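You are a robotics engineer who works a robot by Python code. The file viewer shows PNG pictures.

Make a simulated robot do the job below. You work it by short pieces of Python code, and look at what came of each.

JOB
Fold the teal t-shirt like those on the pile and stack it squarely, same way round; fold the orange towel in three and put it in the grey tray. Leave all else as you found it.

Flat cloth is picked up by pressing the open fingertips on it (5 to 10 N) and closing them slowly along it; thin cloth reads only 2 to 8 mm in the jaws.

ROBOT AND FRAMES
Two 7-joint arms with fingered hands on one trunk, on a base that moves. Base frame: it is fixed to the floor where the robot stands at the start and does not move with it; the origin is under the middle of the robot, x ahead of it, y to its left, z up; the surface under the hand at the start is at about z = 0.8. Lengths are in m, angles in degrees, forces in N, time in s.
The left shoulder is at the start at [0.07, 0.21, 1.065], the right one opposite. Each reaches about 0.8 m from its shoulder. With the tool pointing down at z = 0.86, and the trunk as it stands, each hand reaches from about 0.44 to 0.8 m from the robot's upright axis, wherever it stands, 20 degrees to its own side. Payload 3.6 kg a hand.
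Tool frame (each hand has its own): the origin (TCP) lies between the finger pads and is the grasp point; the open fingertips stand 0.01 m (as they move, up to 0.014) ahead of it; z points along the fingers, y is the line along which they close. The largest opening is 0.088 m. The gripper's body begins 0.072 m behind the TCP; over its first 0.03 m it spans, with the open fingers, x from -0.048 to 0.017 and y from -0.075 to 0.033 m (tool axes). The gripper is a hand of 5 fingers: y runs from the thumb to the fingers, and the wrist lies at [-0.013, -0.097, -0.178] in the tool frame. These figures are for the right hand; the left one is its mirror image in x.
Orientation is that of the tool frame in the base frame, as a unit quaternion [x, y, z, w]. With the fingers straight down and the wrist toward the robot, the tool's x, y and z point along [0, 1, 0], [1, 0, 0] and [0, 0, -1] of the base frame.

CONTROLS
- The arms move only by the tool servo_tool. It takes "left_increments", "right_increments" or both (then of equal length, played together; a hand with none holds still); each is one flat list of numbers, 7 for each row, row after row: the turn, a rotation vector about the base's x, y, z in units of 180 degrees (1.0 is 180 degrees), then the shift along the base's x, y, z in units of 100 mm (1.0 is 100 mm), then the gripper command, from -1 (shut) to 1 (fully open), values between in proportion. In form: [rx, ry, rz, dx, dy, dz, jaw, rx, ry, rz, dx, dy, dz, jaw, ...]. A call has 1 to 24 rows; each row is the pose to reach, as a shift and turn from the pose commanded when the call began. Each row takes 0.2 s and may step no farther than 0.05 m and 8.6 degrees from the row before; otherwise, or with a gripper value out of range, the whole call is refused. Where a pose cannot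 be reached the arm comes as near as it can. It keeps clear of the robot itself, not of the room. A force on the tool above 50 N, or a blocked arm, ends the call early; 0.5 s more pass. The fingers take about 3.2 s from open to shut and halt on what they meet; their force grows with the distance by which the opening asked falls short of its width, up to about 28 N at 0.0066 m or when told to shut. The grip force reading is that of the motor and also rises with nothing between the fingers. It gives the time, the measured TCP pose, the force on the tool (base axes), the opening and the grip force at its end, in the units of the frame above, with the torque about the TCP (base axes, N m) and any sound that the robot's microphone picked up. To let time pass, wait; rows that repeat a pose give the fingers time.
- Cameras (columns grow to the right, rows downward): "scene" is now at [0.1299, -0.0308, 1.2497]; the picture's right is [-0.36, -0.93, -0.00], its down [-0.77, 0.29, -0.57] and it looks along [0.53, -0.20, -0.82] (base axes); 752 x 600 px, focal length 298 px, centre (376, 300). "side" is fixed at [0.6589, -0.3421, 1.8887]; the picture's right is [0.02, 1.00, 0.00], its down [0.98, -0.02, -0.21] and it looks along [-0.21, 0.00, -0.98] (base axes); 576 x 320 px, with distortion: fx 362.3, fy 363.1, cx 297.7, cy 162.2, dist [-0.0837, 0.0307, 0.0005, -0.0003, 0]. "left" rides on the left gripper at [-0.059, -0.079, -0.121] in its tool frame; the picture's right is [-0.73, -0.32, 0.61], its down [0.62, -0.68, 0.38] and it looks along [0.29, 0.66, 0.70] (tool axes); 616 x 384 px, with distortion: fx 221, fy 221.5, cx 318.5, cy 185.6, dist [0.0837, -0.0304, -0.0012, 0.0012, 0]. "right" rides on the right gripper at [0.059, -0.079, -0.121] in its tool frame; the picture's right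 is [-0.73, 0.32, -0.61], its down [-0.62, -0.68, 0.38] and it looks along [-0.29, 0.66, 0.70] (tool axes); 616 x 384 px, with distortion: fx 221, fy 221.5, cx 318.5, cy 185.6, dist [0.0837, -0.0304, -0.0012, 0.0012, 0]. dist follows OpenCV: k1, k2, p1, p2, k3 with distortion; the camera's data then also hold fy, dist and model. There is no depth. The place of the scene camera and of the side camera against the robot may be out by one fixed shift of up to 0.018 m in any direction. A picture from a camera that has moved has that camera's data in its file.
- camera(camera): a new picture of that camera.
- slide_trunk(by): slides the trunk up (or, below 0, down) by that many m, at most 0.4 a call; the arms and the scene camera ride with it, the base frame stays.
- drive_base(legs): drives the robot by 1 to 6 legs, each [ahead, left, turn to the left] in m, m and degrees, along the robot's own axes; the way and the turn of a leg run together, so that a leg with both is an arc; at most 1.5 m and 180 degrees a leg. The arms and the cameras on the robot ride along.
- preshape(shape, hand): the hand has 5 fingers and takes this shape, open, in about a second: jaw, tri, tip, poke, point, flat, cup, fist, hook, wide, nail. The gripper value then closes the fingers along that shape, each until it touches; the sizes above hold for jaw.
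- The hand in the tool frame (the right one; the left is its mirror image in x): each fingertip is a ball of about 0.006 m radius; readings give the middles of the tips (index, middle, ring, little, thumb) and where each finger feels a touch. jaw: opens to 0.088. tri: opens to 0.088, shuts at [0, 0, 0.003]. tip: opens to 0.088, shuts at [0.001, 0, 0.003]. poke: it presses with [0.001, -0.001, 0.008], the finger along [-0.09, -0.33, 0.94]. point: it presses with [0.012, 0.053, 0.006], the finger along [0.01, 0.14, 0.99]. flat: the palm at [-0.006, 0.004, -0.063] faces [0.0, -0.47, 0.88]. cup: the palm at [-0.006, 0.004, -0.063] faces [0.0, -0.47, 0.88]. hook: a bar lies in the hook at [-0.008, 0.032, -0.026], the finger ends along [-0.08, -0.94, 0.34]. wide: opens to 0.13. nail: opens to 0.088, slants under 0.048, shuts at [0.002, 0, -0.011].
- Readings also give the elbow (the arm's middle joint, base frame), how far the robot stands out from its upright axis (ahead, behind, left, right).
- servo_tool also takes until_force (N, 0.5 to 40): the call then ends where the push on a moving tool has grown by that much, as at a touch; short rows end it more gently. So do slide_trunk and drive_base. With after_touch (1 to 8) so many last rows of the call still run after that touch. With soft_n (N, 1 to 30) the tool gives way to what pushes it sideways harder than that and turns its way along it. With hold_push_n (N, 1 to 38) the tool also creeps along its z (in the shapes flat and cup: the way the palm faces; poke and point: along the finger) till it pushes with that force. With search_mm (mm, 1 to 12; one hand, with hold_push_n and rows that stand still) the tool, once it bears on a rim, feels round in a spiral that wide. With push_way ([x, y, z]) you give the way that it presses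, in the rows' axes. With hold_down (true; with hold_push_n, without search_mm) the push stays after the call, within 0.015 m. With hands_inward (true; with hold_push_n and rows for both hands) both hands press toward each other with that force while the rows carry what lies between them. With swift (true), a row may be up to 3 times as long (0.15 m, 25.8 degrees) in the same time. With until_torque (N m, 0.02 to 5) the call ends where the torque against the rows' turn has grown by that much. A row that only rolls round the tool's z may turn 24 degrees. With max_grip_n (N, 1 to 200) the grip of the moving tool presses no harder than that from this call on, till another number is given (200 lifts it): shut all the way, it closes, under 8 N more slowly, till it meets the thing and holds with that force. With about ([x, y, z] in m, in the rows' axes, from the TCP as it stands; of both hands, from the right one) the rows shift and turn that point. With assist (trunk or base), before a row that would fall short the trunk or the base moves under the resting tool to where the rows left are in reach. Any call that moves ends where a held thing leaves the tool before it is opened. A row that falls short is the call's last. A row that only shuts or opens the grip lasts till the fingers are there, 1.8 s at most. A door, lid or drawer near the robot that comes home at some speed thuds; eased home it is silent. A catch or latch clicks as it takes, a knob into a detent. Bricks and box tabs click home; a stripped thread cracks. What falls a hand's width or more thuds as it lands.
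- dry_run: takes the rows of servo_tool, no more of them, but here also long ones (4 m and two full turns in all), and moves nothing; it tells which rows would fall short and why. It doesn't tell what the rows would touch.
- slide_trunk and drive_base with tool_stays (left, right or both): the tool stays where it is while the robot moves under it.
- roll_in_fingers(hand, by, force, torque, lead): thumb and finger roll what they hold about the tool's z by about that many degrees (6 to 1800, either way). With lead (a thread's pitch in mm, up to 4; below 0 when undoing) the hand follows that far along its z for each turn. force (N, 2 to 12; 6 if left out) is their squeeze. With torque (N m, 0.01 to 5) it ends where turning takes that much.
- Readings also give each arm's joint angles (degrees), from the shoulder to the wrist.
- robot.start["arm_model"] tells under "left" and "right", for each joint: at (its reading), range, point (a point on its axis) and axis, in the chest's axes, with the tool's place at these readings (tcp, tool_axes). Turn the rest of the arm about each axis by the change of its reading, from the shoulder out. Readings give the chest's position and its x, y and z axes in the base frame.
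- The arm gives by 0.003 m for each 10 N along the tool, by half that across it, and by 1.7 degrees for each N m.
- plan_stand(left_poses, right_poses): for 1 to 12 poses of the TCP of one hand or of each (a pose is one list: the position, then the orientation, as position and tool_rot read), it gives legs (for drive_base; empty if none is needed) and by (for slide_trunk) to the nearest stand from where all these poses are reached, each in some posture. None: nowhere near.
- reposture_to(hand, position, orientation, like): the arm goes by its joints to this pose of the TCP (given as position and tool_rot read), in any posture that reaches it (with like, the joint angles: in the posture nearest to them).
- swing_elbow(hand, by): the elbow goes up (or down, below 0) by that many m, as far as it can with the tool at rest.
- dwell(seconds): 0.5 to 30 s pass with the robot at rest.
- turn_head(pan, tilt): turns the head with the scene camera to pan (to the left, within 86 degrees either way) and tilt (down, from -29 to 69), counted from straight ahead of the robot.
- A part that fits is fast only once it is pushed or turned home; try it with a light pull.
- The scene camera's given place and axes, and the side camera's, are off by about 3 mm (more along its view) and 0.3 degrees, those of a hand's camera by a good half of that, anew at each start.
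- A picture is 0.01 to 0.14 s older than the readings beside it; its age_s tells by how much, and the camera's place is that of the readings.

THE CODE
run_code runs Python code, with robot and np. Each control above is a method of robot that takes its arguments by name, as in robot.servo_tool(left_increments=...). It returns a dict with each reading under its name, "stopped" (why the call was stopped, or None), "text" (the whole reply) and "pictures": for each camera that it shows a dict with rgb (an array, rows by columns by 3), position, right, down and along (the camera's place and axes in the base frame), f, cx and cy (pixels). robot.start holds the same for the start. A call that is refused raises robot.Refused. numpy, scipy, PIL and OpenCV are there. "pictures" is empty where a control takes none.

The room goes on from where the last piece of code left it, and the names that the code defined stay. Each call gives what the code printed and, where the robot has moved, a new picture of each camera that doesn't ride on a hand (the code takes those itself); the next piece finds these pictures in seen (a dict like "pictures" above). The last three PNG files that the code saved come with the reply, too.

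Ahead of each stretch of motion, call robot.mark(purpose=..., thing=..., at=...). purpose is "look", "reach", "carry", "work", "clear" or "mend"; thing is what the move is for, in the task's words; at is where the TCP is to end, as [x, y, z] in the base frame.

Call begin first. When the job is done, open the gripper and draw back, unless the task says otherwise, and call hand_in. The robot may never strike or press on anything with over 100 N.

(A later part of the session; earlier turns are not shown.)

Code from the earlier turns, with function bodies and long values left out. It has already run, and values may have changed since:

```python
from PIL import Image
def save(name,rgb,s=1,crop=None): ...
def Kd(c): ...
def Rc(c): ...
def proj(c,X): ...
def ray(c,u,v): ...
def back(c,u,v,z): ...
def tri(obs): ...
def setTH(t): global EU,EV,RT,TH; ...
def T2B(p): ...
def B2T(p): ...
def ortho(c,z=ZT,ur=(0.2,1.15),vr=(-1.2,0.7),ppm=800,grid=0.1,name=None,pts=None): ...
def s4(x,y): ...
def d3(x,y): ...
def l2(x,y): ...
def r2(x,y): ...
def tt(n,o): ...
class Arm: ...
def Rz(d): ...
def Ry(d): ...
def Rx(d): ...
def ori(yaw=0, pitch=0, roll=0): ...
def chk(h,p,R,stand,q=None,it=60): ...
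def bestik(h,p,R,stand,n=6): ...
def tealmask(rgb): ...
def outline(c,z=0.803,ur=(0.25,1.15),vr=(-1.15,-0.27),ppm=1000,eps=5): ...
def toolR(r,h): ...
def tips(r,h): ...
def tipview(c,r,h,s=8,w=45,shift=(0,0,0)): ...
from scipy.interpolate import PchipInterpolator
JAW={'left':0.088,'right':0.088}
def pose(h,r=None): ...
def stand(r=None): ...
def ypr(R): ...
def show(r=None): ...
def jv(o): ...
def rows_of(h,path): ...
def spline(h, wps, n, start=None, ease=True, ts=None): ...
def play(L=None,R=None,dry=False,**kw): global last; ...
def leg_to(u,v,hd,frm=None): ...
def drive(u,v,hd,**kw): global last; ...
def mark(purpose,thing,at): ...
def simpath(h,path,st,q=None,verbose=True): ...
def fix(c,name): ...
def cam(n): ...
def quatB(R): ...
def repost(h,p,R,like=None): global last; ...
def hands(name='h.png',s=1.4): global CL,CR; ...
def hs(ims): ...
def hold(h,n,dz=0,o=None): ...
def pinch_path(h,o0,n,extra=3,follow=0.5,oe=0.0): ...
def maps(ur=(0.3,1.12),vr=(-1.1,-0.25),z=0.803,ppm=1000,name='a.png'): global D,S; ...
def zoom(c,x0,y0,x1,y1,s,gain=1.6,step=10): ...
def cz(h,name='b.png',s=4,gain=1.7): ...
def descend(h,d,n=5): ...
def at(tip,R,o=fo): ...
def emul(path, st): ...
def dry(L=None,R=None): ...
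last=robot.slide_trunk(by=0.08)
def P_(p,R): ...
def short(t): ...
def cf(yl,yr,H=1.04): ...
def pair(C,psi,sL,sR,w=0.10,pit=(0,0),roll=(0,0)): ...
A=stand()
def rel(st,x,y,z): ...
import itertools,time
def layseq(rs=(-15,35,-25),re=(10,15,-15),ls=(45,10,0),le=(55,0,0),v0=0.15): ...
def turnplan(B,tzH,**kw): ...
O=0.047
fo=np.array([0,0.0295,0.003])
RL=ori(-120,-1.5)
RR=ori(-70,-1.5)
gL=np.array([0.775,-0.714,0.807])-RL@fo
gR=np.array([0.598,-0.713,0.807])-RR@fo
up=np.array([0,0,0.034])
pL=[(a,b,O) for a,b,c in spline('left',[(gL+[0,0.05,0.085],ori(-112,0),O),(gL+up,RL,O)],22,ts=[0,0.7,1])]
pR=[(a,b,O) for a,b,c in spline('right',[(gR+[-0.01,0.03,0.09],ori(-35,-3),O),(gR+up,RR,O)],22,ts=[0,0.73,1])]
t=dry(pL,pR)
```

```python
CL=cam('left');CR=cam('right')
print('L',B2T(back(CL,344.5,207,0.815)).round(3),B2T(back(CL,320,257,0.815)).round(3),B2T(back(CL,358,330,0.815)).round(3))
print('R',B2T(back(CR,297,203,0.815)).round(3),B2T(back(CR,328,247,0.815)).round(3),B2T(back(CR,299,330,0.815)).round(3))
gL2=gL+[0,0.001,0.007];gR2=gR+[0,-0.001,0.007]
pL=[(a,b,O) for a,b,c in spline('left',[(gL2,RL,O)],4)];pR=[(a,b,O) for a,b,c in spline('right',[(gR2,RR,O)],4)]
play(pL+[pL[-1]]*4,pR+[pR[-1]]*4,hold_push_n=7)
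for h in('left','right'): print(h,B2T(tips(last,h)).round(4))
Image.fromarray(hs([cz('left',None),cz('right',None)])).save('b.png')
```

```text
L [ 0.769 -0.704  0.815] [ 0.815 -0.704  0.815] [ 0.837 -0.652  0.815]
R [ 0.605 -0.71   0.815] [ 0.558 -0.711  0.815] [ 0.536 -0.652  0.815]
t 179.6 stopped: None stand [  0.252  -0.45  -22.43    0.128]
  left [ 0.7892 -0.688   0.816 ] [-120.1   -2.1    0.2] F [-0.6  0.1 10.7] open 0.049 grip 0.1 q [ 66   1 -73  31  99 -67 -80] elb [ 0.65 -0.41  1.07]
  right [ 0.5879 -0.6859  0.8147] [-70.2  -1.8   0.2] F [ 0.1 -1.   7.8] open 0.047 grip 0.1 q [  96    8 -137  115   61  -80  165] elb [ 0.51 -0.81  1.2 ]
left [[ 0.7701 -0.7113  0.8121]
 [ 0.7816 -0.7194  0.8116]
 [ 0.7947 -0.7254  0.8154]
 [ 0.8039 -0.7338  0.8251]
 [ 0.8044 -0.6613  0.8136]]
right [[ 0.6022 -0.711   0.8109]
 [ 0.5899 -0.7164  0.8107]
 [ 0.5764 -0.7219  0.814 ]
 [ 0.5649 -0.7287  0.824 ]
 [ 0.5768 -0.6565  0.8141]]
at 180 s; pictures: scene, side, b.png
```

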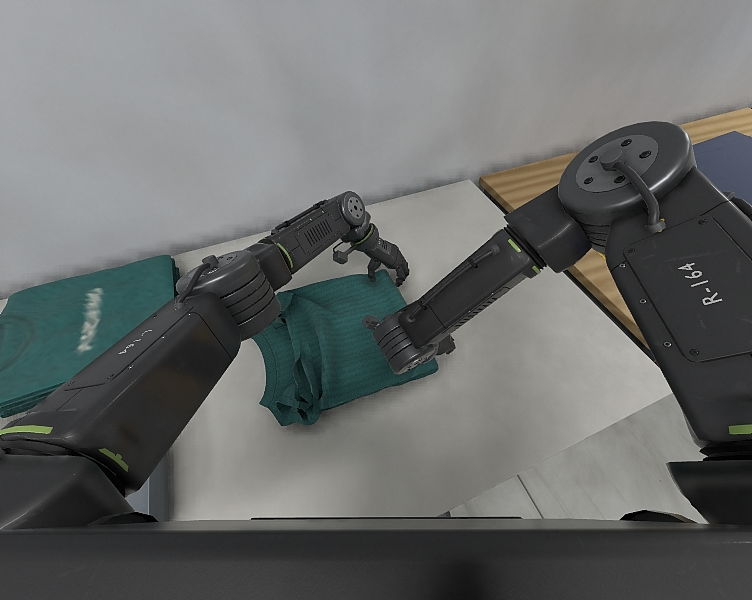

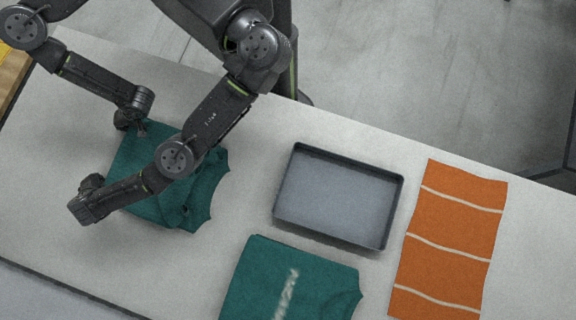

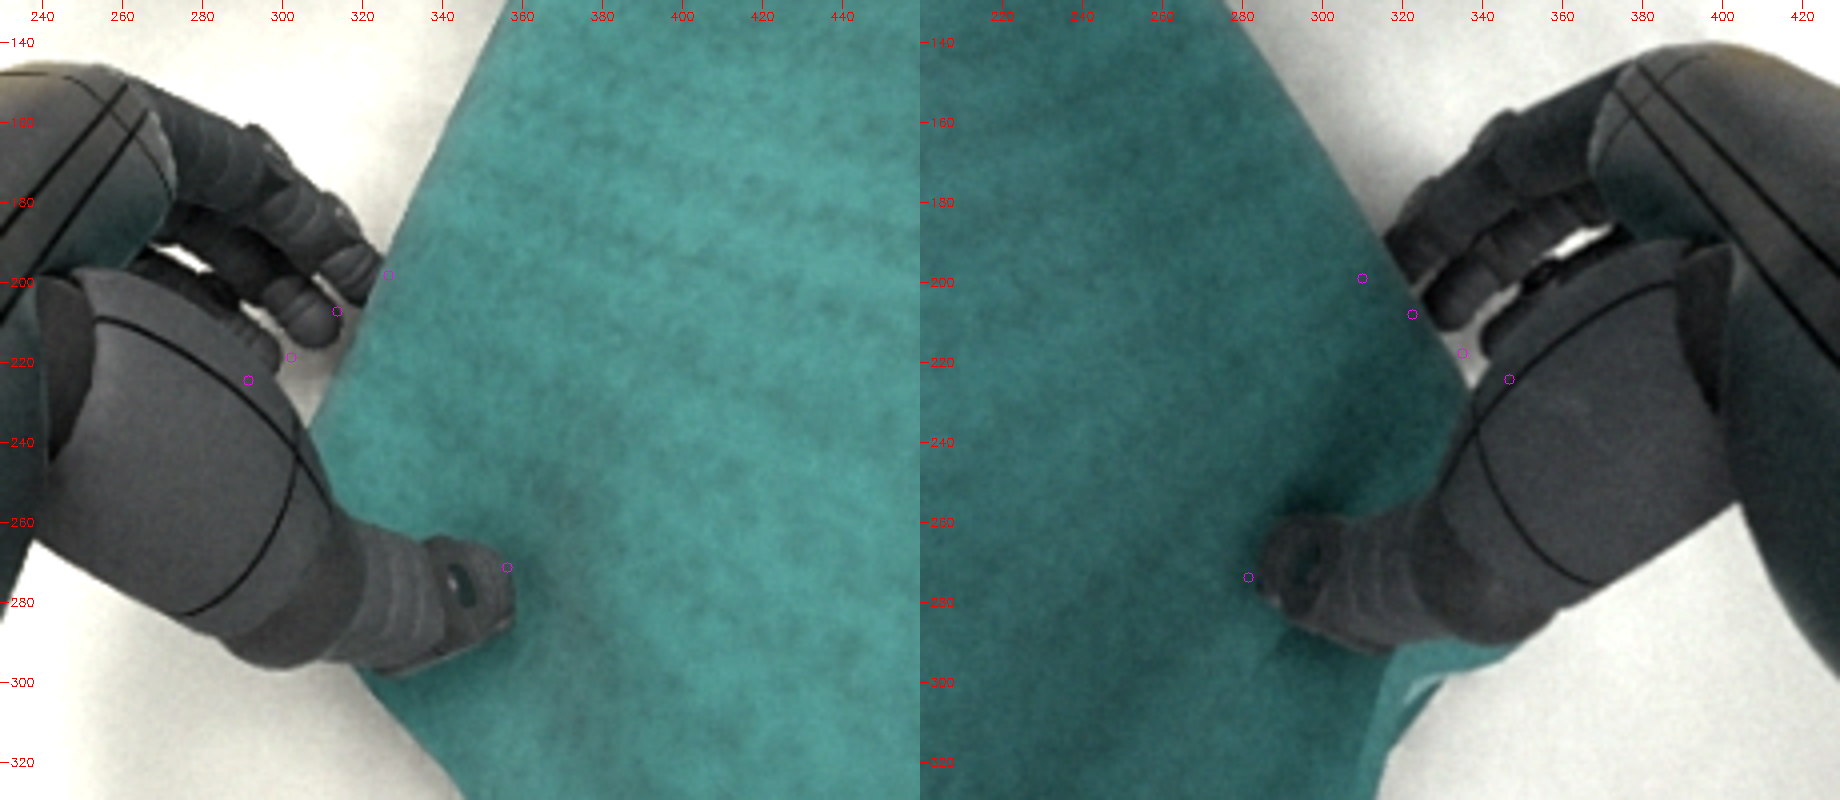

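```python
RL=ori(-120,-5);RR=ori(-69,-4.5)
def pin2(h,Rn,o0,n,dz):
    p,R=pose(h);p=p+[0,0,dz];y=Rn[:,1]*[1,1,0]
    return [(p,Rn,o0)]*2+[(p-0.22*y*(o0-0.008)*min(1,(i+0.5)/n),Rn,o0*max(0,1-(i+1)/n)) for i in range(n+3)]
pL=pin2('left',RL,O,11,-0.0015);pR=pin2('right',RR,O,11,-0.0014)
t=dry(pL,pR);print(t)
if 'every row is in reach' in t:
    play(pL,pR,hold_push_n=7,max_grip_n=22)
    print(last['left_fingertips'],last['right_fingertips'])
    Image.fromarray(hs([cz('left',None),cz('right',None)])).save('b.png');hands()
```

```text
every row is in reach
t 186.8 stopped: None stand [  0.252  -0.45  -22.43    0.128]
  left [ 0.7932 -0.6801  0.8143] [-120.    -4.5   -0.2] F [-2.   0.2  5.6] open 0.0076 grip 21.8 q [ 66   2 -74  33  97 -68 -77] elb [ 0.65 -0.41  1.08]
  right [ 0.5858 -0.6787  0.8143] [-69.   -4.    0.1] F [ 2.2 -1.4  7.2] open 0.0068 grip 22.2 q [  96    9 -136  116   61  -79  164] elb [ 0.51 -0.81  1.2 ]
[[-0.0003, 0.0108, 0.0033], [0.0092, 0.009, 0.0021], [0.0236, 0.0043, 0.0004], [0.0366, 0.0071, -0.0095], [-0.0034, -0.0032, 0.0002]] [[0.0014, 0.0121, 0.0041], [-0.0097, 0.0099, 0.0029], [-0.0233, 0.0067, 0.0006], [-0.0369, 0.0062, -0.0101], [0.0012, -0.0061, 0.0011]]
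at 187 s; pictures: scene, side, b.png, h.png
```

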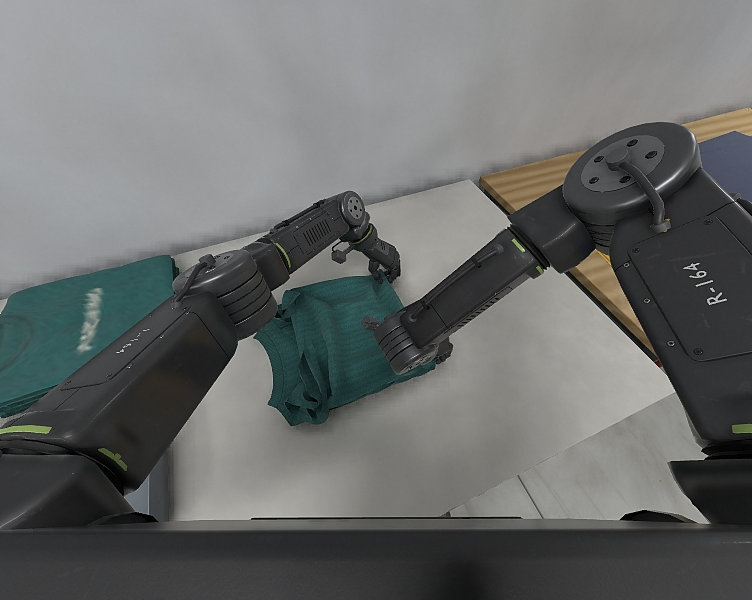

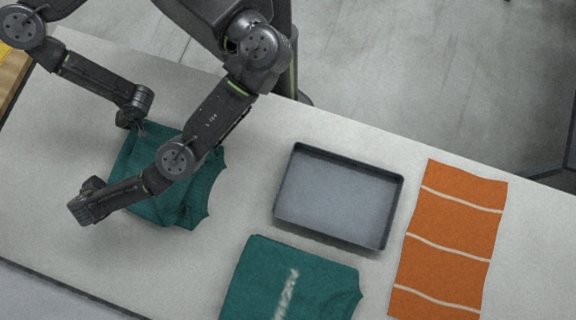

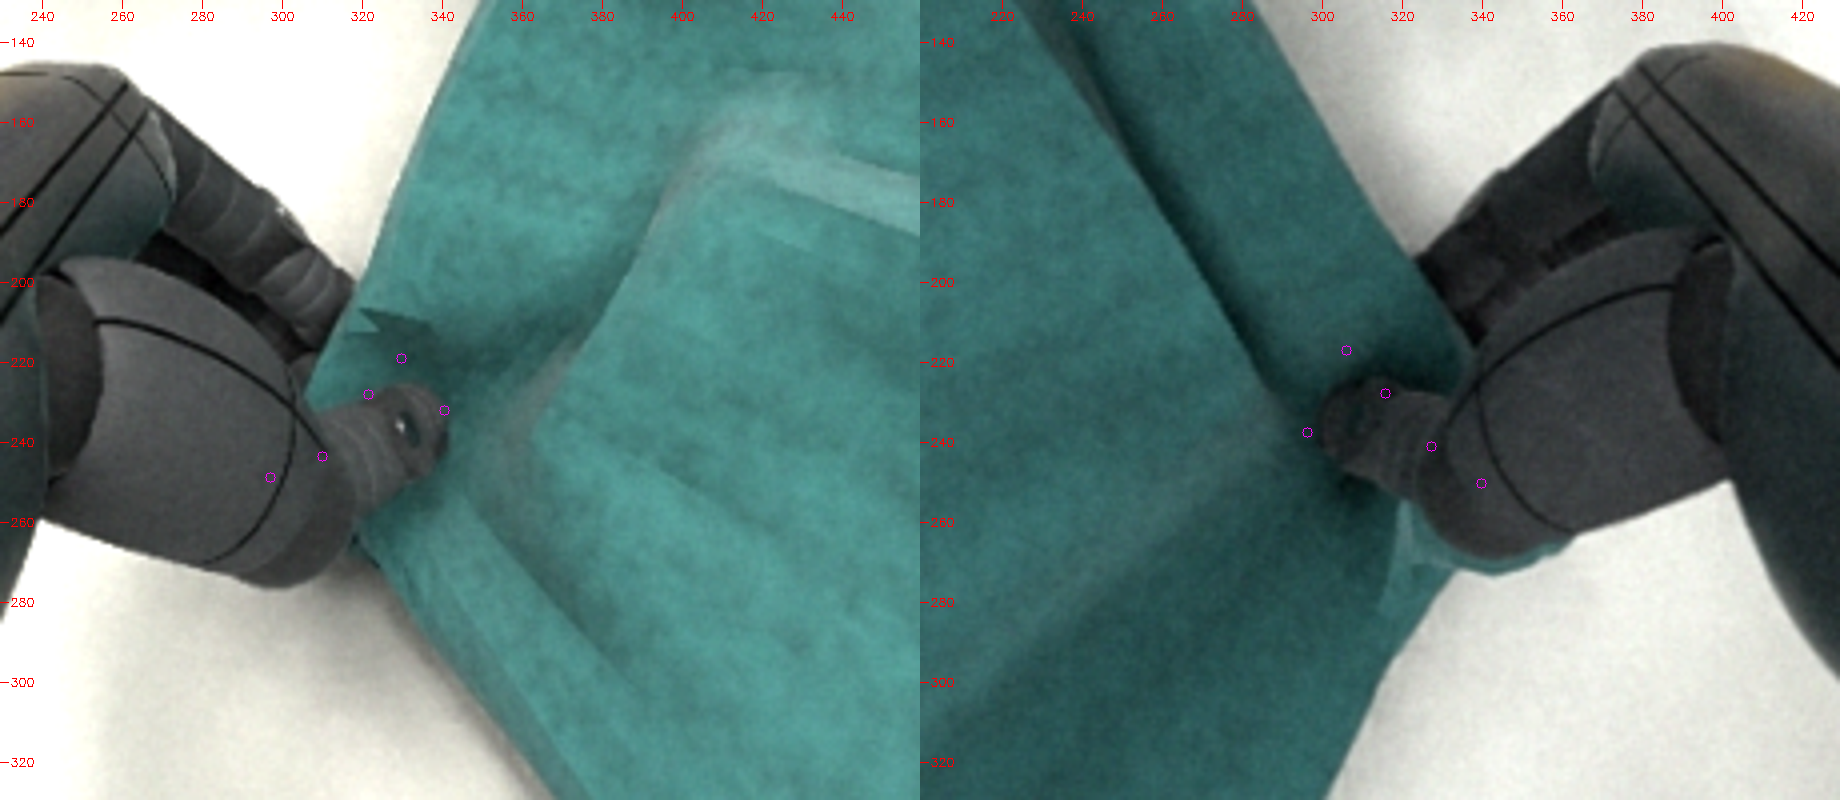

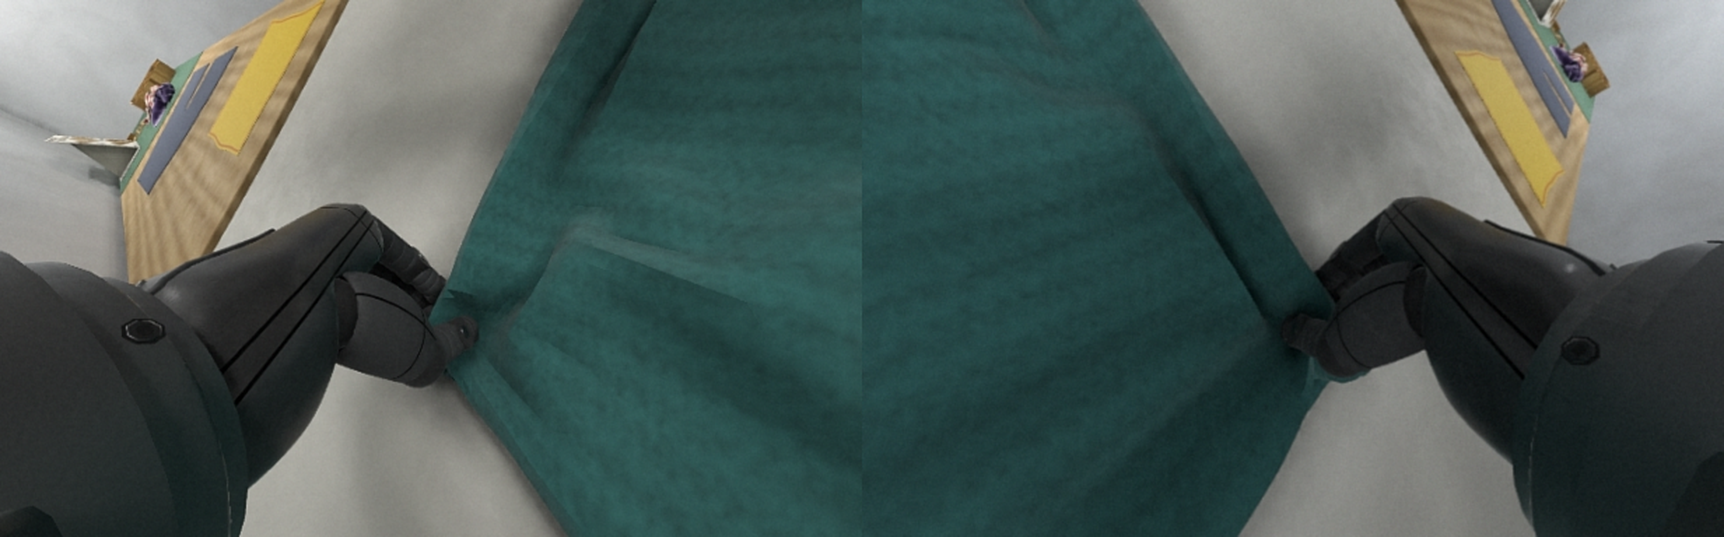

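```python
JAW['left']=JAW['right']=0
W=0.108
seq=[pair((0.69,-0.665,0.86),-90,30,21,w=W,pit=(-3,-3)),pair((0.695,-0.62,0.96),-90,30,24,w=W),pair((0.705,-0.60,1.08),-89,30,30,w=W,pit=(3,3)),pair((0.715,-0.60,1.17),-86,30,34,w=W,pit=(6,6))]
pL=spline('left',[(s[0][0],s[0][1],0) for s in seq],20,ts=[0,0.2,0.48,0.76,1]);pR=spline('right',[(s[1][0],s[1][1],0) for s in seq],20,ts=[0,0.2,0.48,0.76,1])
t=dry(pL,pR);print(t)
if 'every row is in reach' in t:
    mark('carry','teal t-shirt',pL[-1][0])
    play(pL,pR);hands()
```

```text
every row is in reach
t 191.4 stopped: None stand [  0.252  -0.45  -22.43    0.129]
  left [ 0.8234 -0.5908  1.1671] [-116.     5.2    2.8] F [-1.9 -0.5 -1.3] open 0.0069 grip 22.3 q [104  29 -88  63 131 -79 -59] elb [ 0.7  -0.27  1.26]
  right [ 0.6072 -0.6068  1.1669] [-51.8   4.6  -3.8] F [ 3.   0.2 -1.4] open 0.0036 grip 21.8 q [ 156    4 -118  117  113  -78  119] elb [ 0.37 -0.72  1.47]
at 192 s; pictures: scene, side, h.png
```

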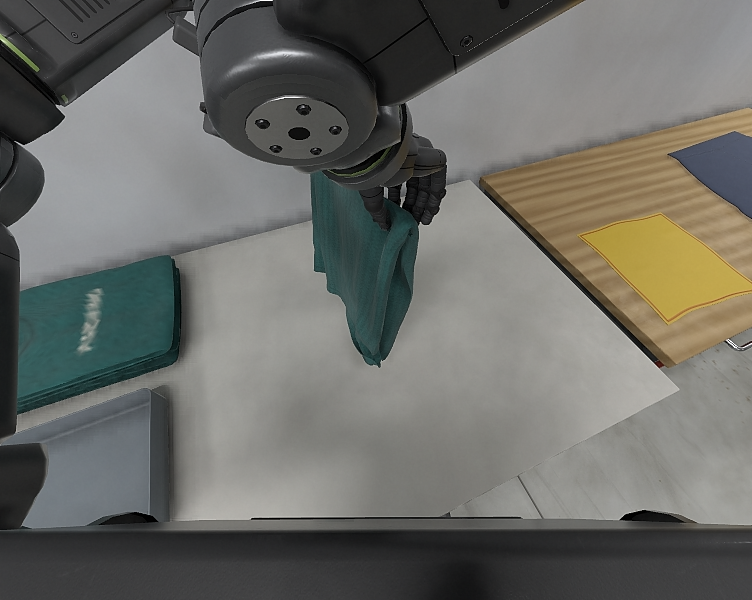

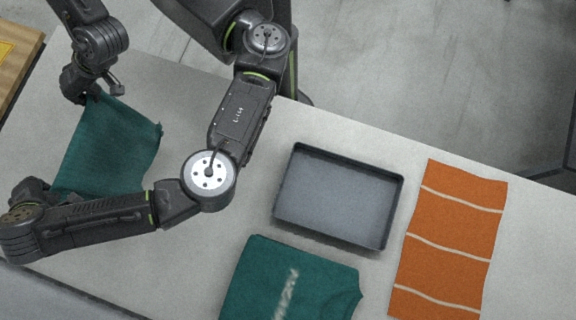

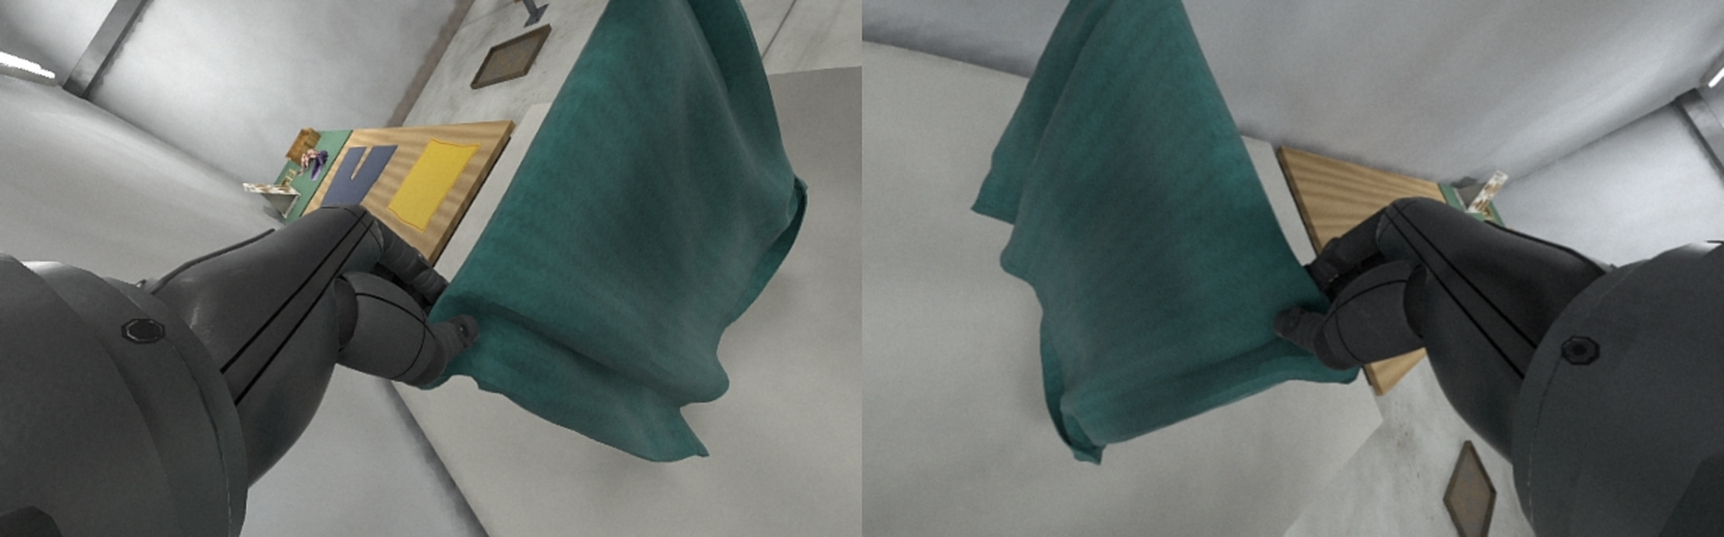

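```python
tt('far hem corner',[(CL,707/1.4,456/1.4),(CR,972/1.4-616,208/1.4)])
S=cam('scene')
tt('near bottom',[(S,380,366),(CR,1101/1.4-616,463/1.4),(CL,806/1.4,188/1.4)])
W=0.104
def pair(C,psi,sL,sR,w=None,pit=(0,0),roll=(0,0)):
    w=w or W
    n=np.array([-np.sin(np.radians(psi)),np.cos(np.radians(psi)),0]);C=np.array(C,float)
    f=lambda p,R:(p,R,0.0)
    return f(C+w*n,Rz(psi)@Rx(roll[0])@Ry(-pit[0])@ori(-sL)),f(C-w*n,Rz(psi)@Rx(roll[1])@Ry(-pit[1])@ori(sR))
def pairpath(keys,n,ease=True):
    # keys: rows of (u,v,z,psi,sL,sR,pitL,pitR,rollL,rollR,w), first = start
    K=np.array(keys,float)
    d=np.maximum(np.linalg.norm(np.diff(K[:,:3],axis=0),axis=1)/0.04,(np.abs(np.diff(K[:,3]))+np.abs(np.diff(K[:,4:10],axis=0)).max(1)*0.5)/7)+1e-3
    ts=np.r_[0,np.cumsum(d)]/d.sum();t=np.arange(1,n+1)/n
    if ease:t=0.45*t+0.55*(3*t*t-2*t**3)
    Q=PchipInterpolator(ts,K)(np.clip(t,0,1))
    ps=[pair(q[:3],q[3],q[4],q[5],q[10],q[6:8],q[8:10]) for q in Q]
    return [p[0] for p in ps],[p[1] for p in ps]
A=stand();B=(0.33,-0.13,8,A[3])
k0=[0.715,-0.60,1.17,-86,30,34,6,6,0,0,0.108]
k1=[*rel(A,0.52,0,1.205),-58,31,33,12,12,0,0,W]
k2=[*rel(A,0.53,0,1.225),-15,33,28,16,18,0,0,W]
k2b=[*rel(B,0.53,0,1.225),-15-A[2]+B[2],33,28,16,18,0,0,W]
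k3=[0.885,0.03,1.225,55,40,5,12,28,0,-12,W]
k4=[0.905,0.15,1.20,90,45,-22,10,40,0,-25,W]
k5=[0.905,0.0,1.04,90,50,-10,6,31,0,-23,W]
k6=[0.905,-0.185,0.875,90,55,5,0,20,0,-20,W]
L1,R1=pairpath([k0,k1,k2],7,False);L2,R2=pairpath([k2b,k3,k4],9,False);L3,R3=pairpath([k4,k5,k6],7,False)
sts=[A]*7+[B]*16
print(dry(emul(L1+L2+L3,sts),emul(R1+R2+R3,sts)))
```

```text
far hem corner [ 0.8302 -0.5341  0.8751] [0.0032 0.0032]
near bottom [ 0.5626 -0.5742  0.8868] [0.0064 0.0086 0.0137]
right hand would fall short: row 16 (row 16: the arm is stretched; short by 0.003 m and 0.0 degrees; another posture of the arm reaches the last pose; with assist the robot looks for a place from which the rows are in reach)
at 193 s; pictures: scene, side
```

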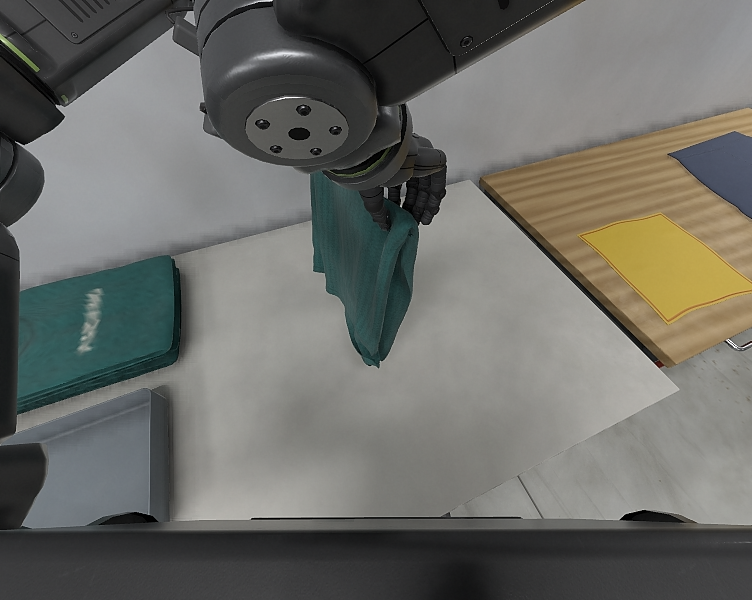

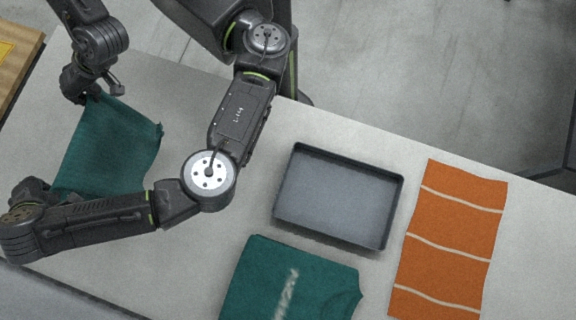

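```python
import inspect
show()
print(stand())
for k in ['k0','k1','k2','k2b','k3','k4','k5','k6','A','B','W']:
    print(k, globals().get(k))
S=cam('scene'); D=cam('side')
from PIL import Image
Image.fromarray(S['rgb']).resize((1504,1200)).save('s.png')
Image.fromarray(D['rgb']).resize((1728,960)).save('d.png')
```

```text
t 191.4 stopped: None stand [  0.252  -0.45  -22.43    0.129]
  left [ 0.8234 -0.5908  1.1671] [-116.     5.2    2.8] F [-1.9 -0.5 -1.3] open 0.0069 grip 22.3 q [104  29 -88  63 131 -79 -59] elb [ 0.7  -0.27  1.26]
  right [ 0.6072 -0.6068  1.1669] [-51.8   4.6  -3.8] F [ 3.   0.2 -1.4] open 0.0036 grip 21.8 q [ 156    4 -118  117  113  -78  119] elb [ 0.37 -0.72  1.47]
(np.float64(0.2521878849284289), np.float64(-0.4495569715790486), np.float64(-22.43), 0.12939999999999996)
k0 [0.715, -0.6, 1.17, -86, 30, 34, 6, 6, 0, 0, 0.108]
k1 [np.float64(0.7328480019586061), np.float64(-0.6479652675158273), np.float64(1.205), -58, 31, 33, 12, 12, 0, 0, 0.104]
k2 [np.float64(0.7420914657476481), np.float64(-0.6517808116684577), np.float64(1.225), -15, 33, 28, 16, 18, 0, 0, 0.104]
k2b [np.float64(0.8548420764330322), np.float64(-0.05623825649116532), np.float64(1.225), np.float64(15.43), 33, 28, 16, 18, 0, 0, 0.104]
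k3 [0.885, 0.03, 1.225, 55, 40, 5, 12, 28, 0, -12, 0.104]
k4 [0.905, 0.15, 1.2, 90, 45, -22, 10, 40, 0, -25, 0.104]
k5 [0.905, 0.0, 1.04, 90, 50, -10, 6, 31, 0, -23, 0.104]
k6 [0.905, -0.185, 0.875, 90, 55, 5, 0, 20, 0, -20, 0.104]
A (np.float64(0.2521878849284289), np.float64(-0.4495569715790486), np.float64(-22.43), 0.12939999999999996)
B (0.33, -0.13, 8, 0.12939999999999996)
W 0.104
at 193 s; pictures: s.png, d.png
```

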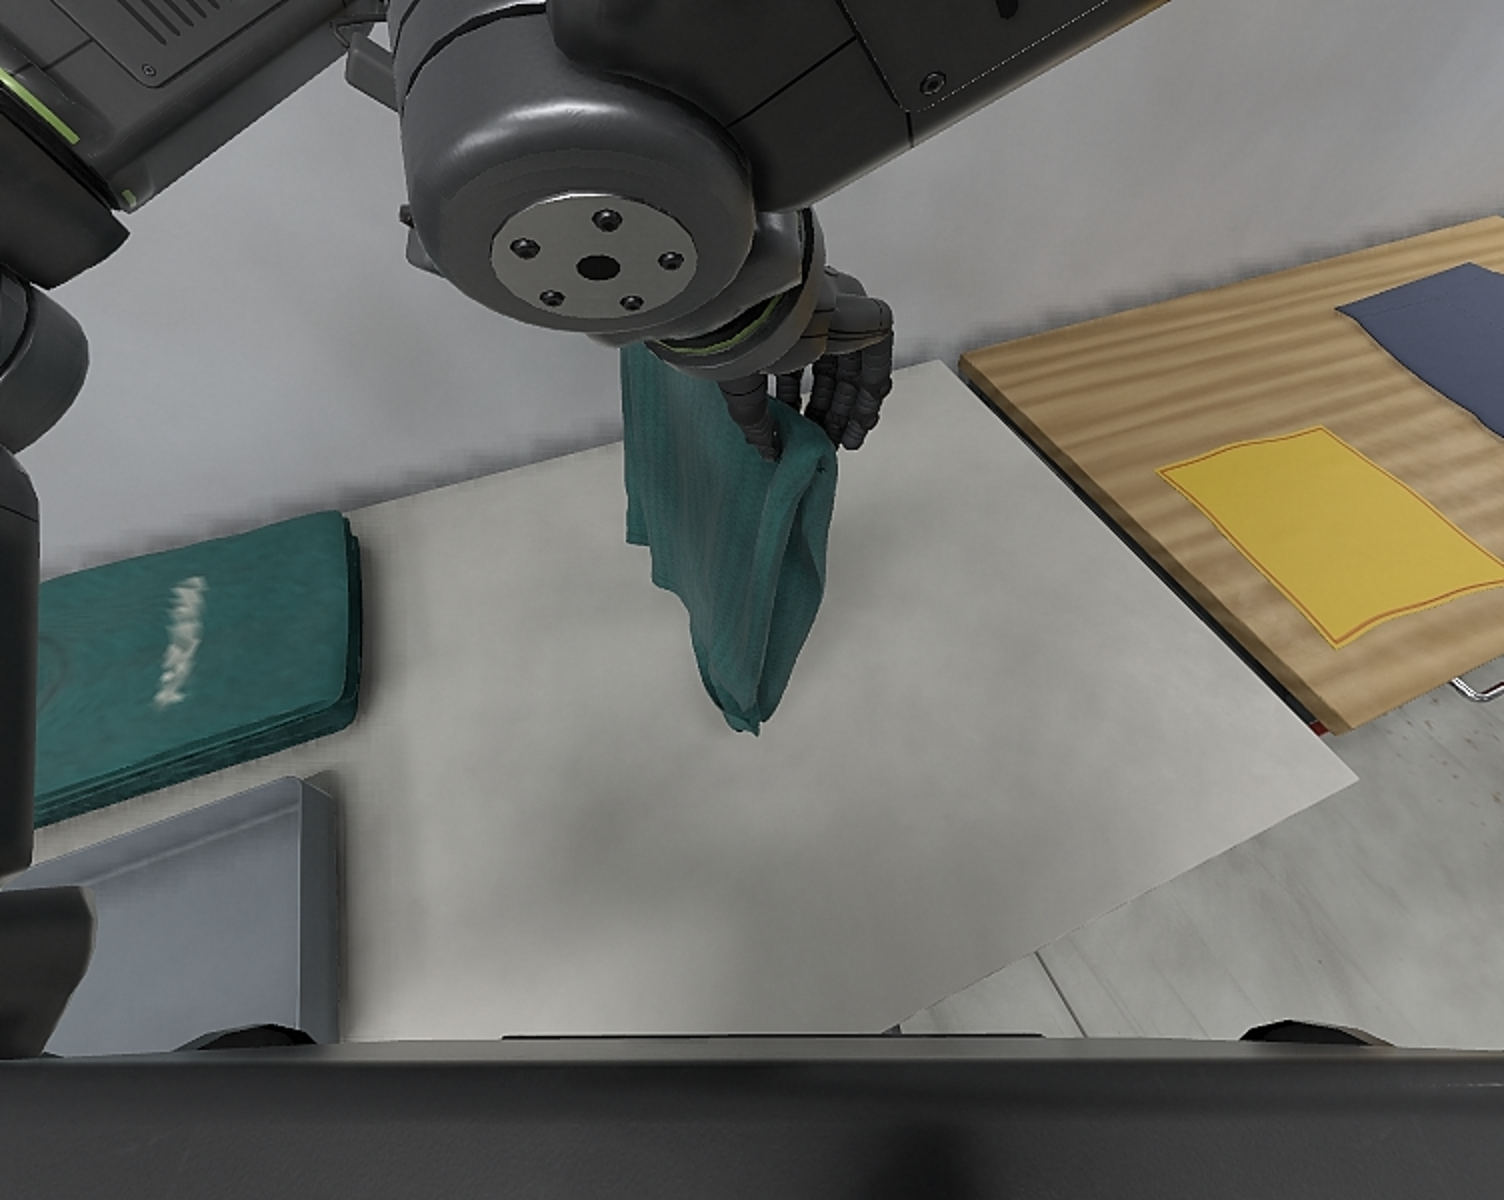

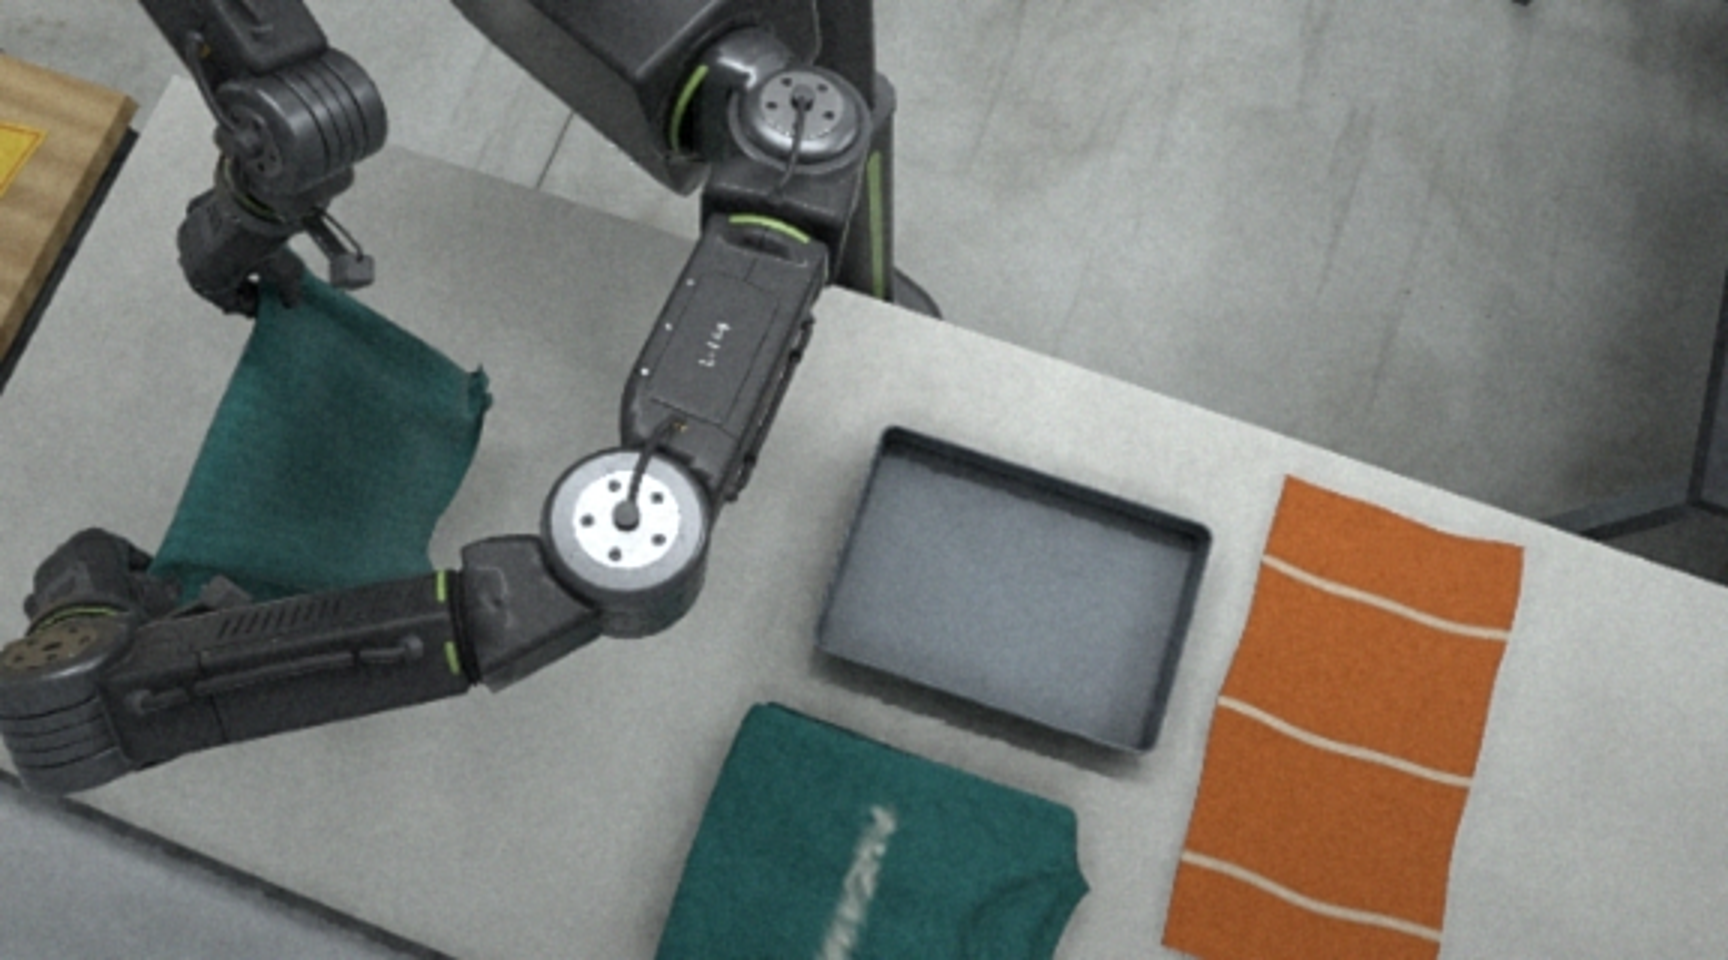

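```python
L,R=pairpath([k0,k1,k2],14)
print(L[0][0],R[0][0],pose('left')[0],pose('right')[0])
print(dry(L,R))
A=stand()
for st in [(0.33,-0.13,8,A[3]),(0.33,-0.12,8,A[3])]:
    kk=list(rel(st,0.53,0,1.225))+[-15-A[2]+st[2],33,28,16,18,0,0,0.104]
    print(st,np.round(kk,3))
```

```text
[ 0.82392168 -0.59400445  1.17432566] [ 0.61054419 -0.61928587  1.17432566] [ 0.82344686 -0.59079609  1.1671    ] [ 0.60719875 -0.60677589  1.1669    ]
every row is in reach
(0.33, -0.13, 8, 0.12939999999999996) [ 0.855 -0.056  1.225 15.43  33.    28.    16.    18.     0.     0.
  0.104]
(0.33, -0.12, 8, 0.12939999999999996) [ 0.855 -0.046  1.225 15.43  33.    28.    16.    18.     0.     0.
  0.104]
at 193 s; pictures: scene, side
```

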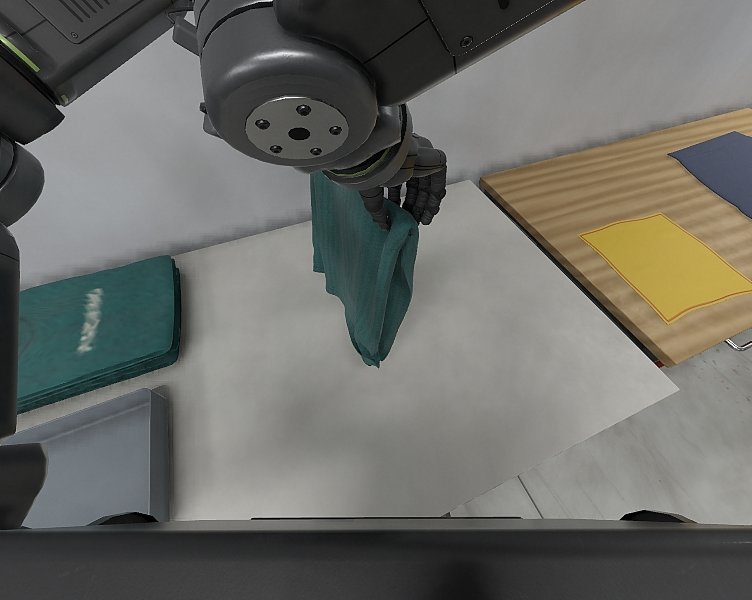

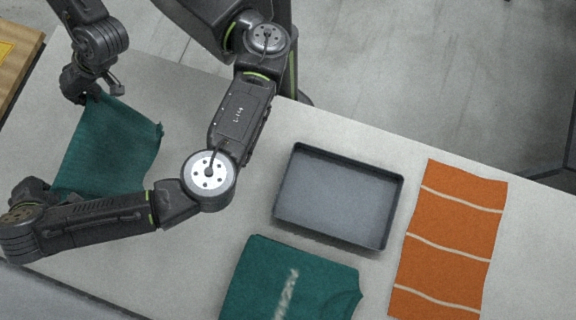

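```python
mark('carry','teal t-shirt',[0.905,-0.185,0.875])
play(L,R)
hands()
```

```text
t 196.1 stopped: None stand [  0.252  -0.45  -22.43    0.13 ]
  left [ 0.7693 -0.552   1.2257] [-49.   13.4   9.1] F [-0.  -0.5 -1. ] open 0.0039 grip 22.2 q [ 137   44 -110  115   82  -58   49] elb [ 0.63 -0.17  1.36]
  right [ 0.7153 -0.7534  1.225 ] [14.1 16.1 -8.5] F [ 0.9  0.8 -1.1] open 0.0024 grip 21.9 q [ 138   45 -117  110   89  -44   34] elb [ 0.32 -0.92  1.36]
at 196 s; pictures: scene, side, h.png
```

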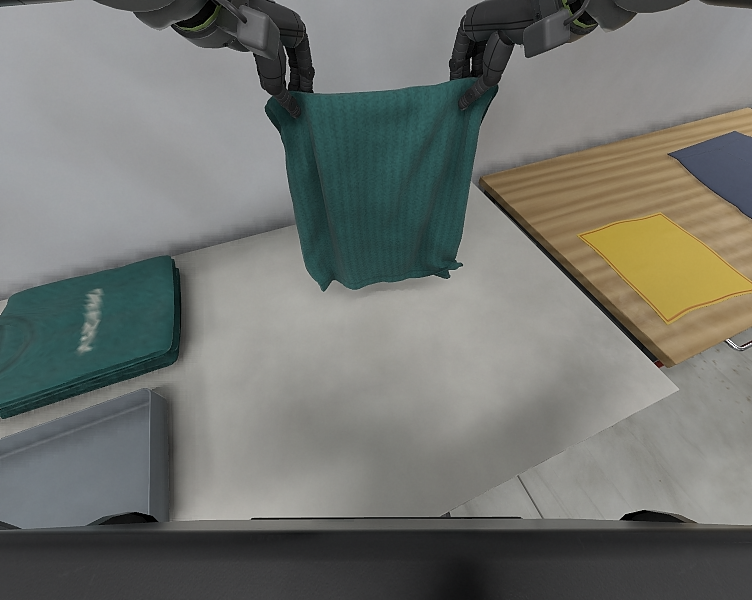

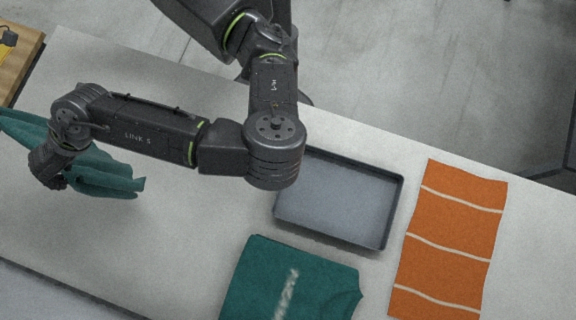

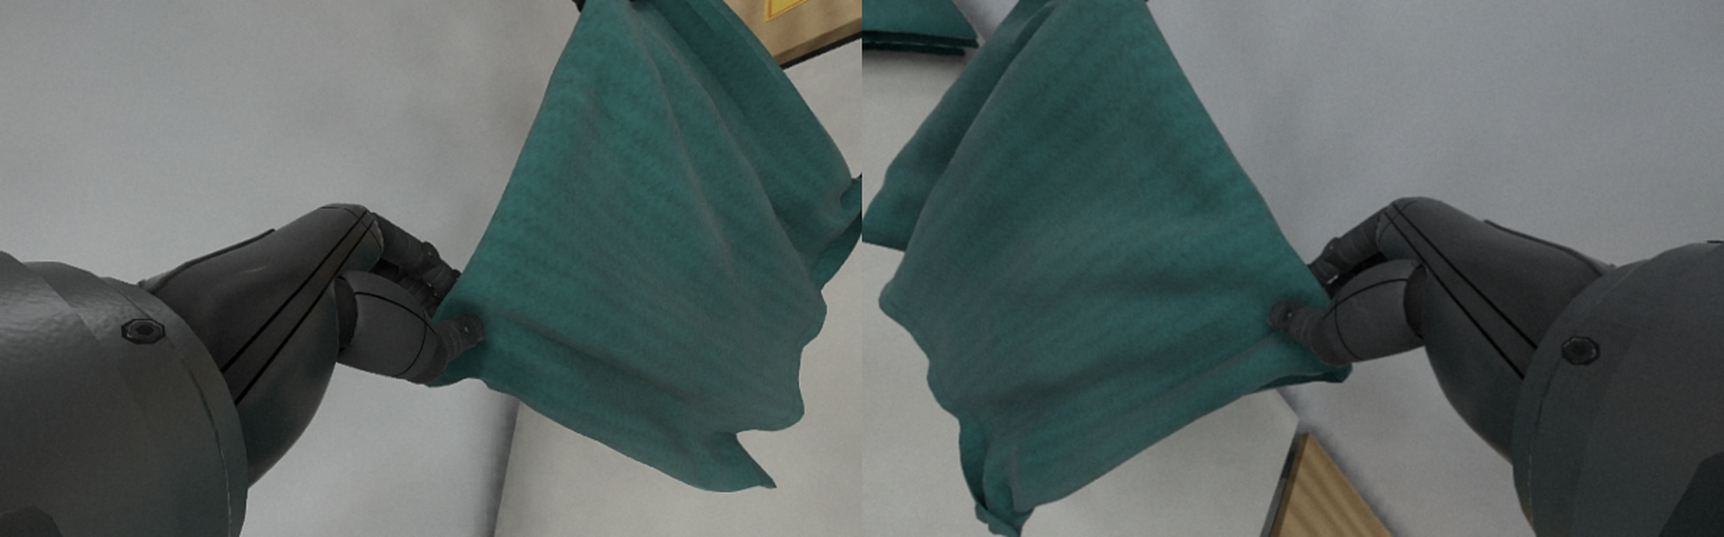

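```python
S=cam('scene');D=cam('side')
Image.fromarray(hs([zoom(S,240,60,520,320,4),zoom(D,0,70,170,230,5)])).save('z.png') if False else None
try:
    a=zoom(S,240,60,520,320,3); b=zoom(D,0,70,170,230,5)
    print(type(a),getattr(a,'shape',None))
    Image.fromarray(hs([a,b]).astype(np.uint8)).save('z.png')
except Exception as e: print(e)
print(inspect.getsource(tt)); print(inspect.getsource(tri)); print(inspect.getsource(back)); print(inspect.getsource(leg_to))
```

```text
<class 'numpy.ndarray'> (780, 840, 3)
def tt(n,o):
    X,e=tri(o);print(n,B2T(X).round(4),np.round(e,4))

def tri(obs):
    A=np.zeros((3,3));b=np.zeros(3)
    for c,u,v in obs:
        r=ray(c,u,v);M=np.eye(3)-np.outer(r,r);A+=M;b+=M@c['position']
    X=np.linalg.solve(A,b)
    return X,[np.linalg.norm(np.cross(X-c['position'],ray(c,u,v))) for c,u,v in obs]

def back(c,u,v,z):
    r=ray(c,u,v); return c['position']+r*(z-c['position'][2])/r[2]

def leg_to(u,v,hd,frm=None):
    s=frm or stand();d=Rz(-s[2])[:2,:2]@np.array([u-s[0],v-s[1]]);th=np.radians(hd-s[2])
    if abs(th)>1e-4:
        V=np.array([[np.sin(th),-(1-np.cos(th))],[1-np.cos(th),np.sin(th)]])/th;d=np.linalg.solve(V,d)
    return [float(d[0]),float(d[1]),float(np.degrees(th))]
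at 198 s; pictures: z.png
```

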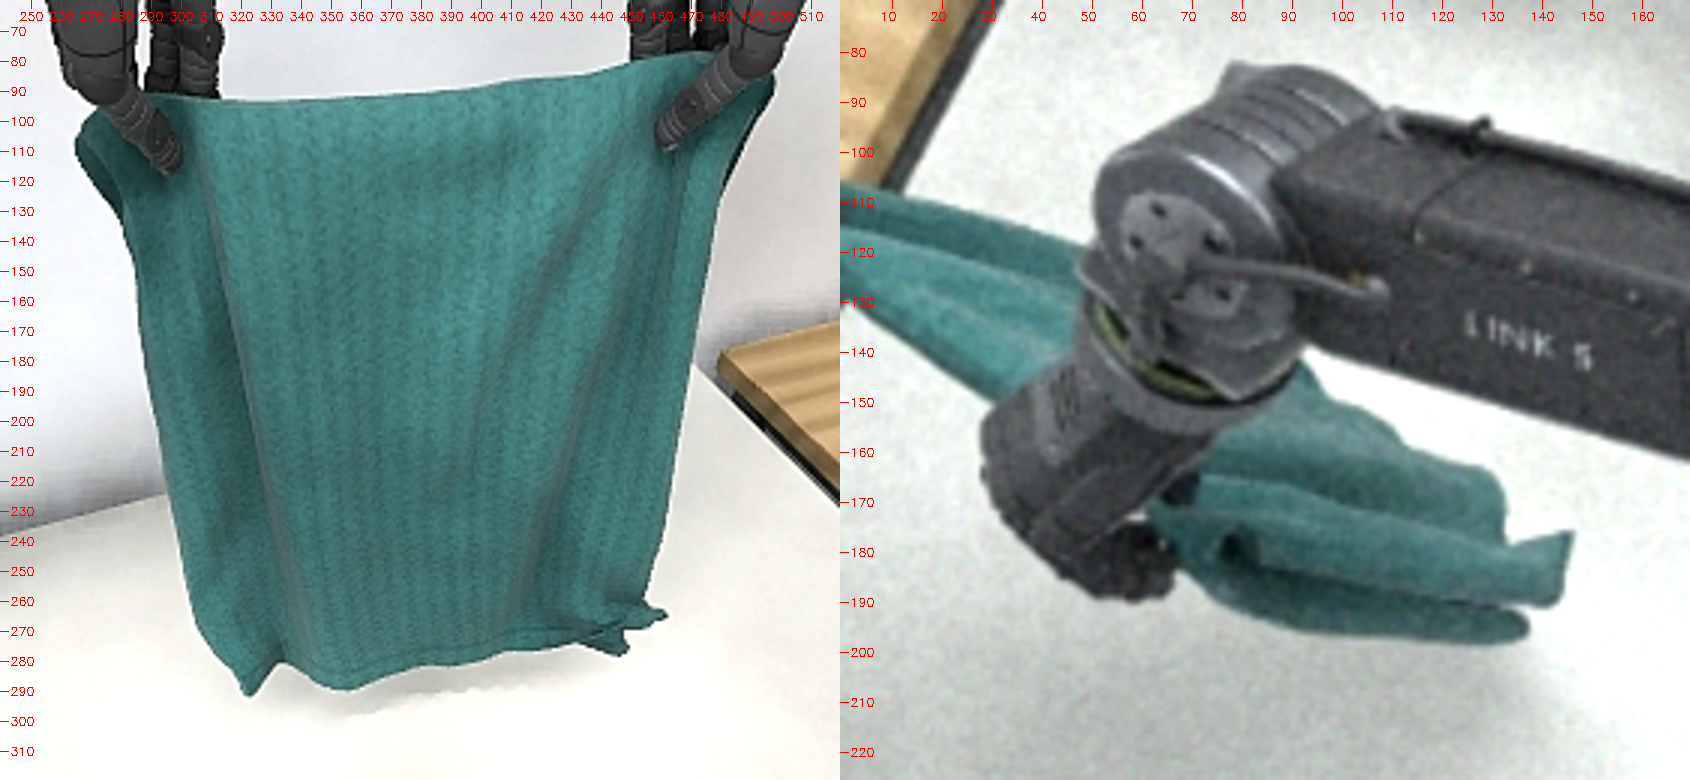

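```python
tt('hem corner',[(S,322,291),(D,146,176)])
A=stand()
for st in [(0.33,-0.125,8,A[3]),(0.33,-0.135,9,A[3])]:
    kk=list(rel(st,0.53,0,1.225))+[-15-A[2]+st[2],33,28,16,18,0,0,0.104]
    k4x=[0.905,0.14,1.20,90,45,-22,10,40,0,-25,0.104]
    L,R=pairpath([kk,k3,k4x,k5,k6],24)
    print(st,dry(emul(L,st),emul(R,st)))
```

```text
hem corner [ 0.7187 -0.5293  0.9407] [0.0001 0.0001]
(0.33, -0.125, 8, 0.12969999999999993) every row is in reach
(0.33, -0.135, 9, 0.12969999999999993) every row is in reach
at 198 s; pictures: scene, side
```

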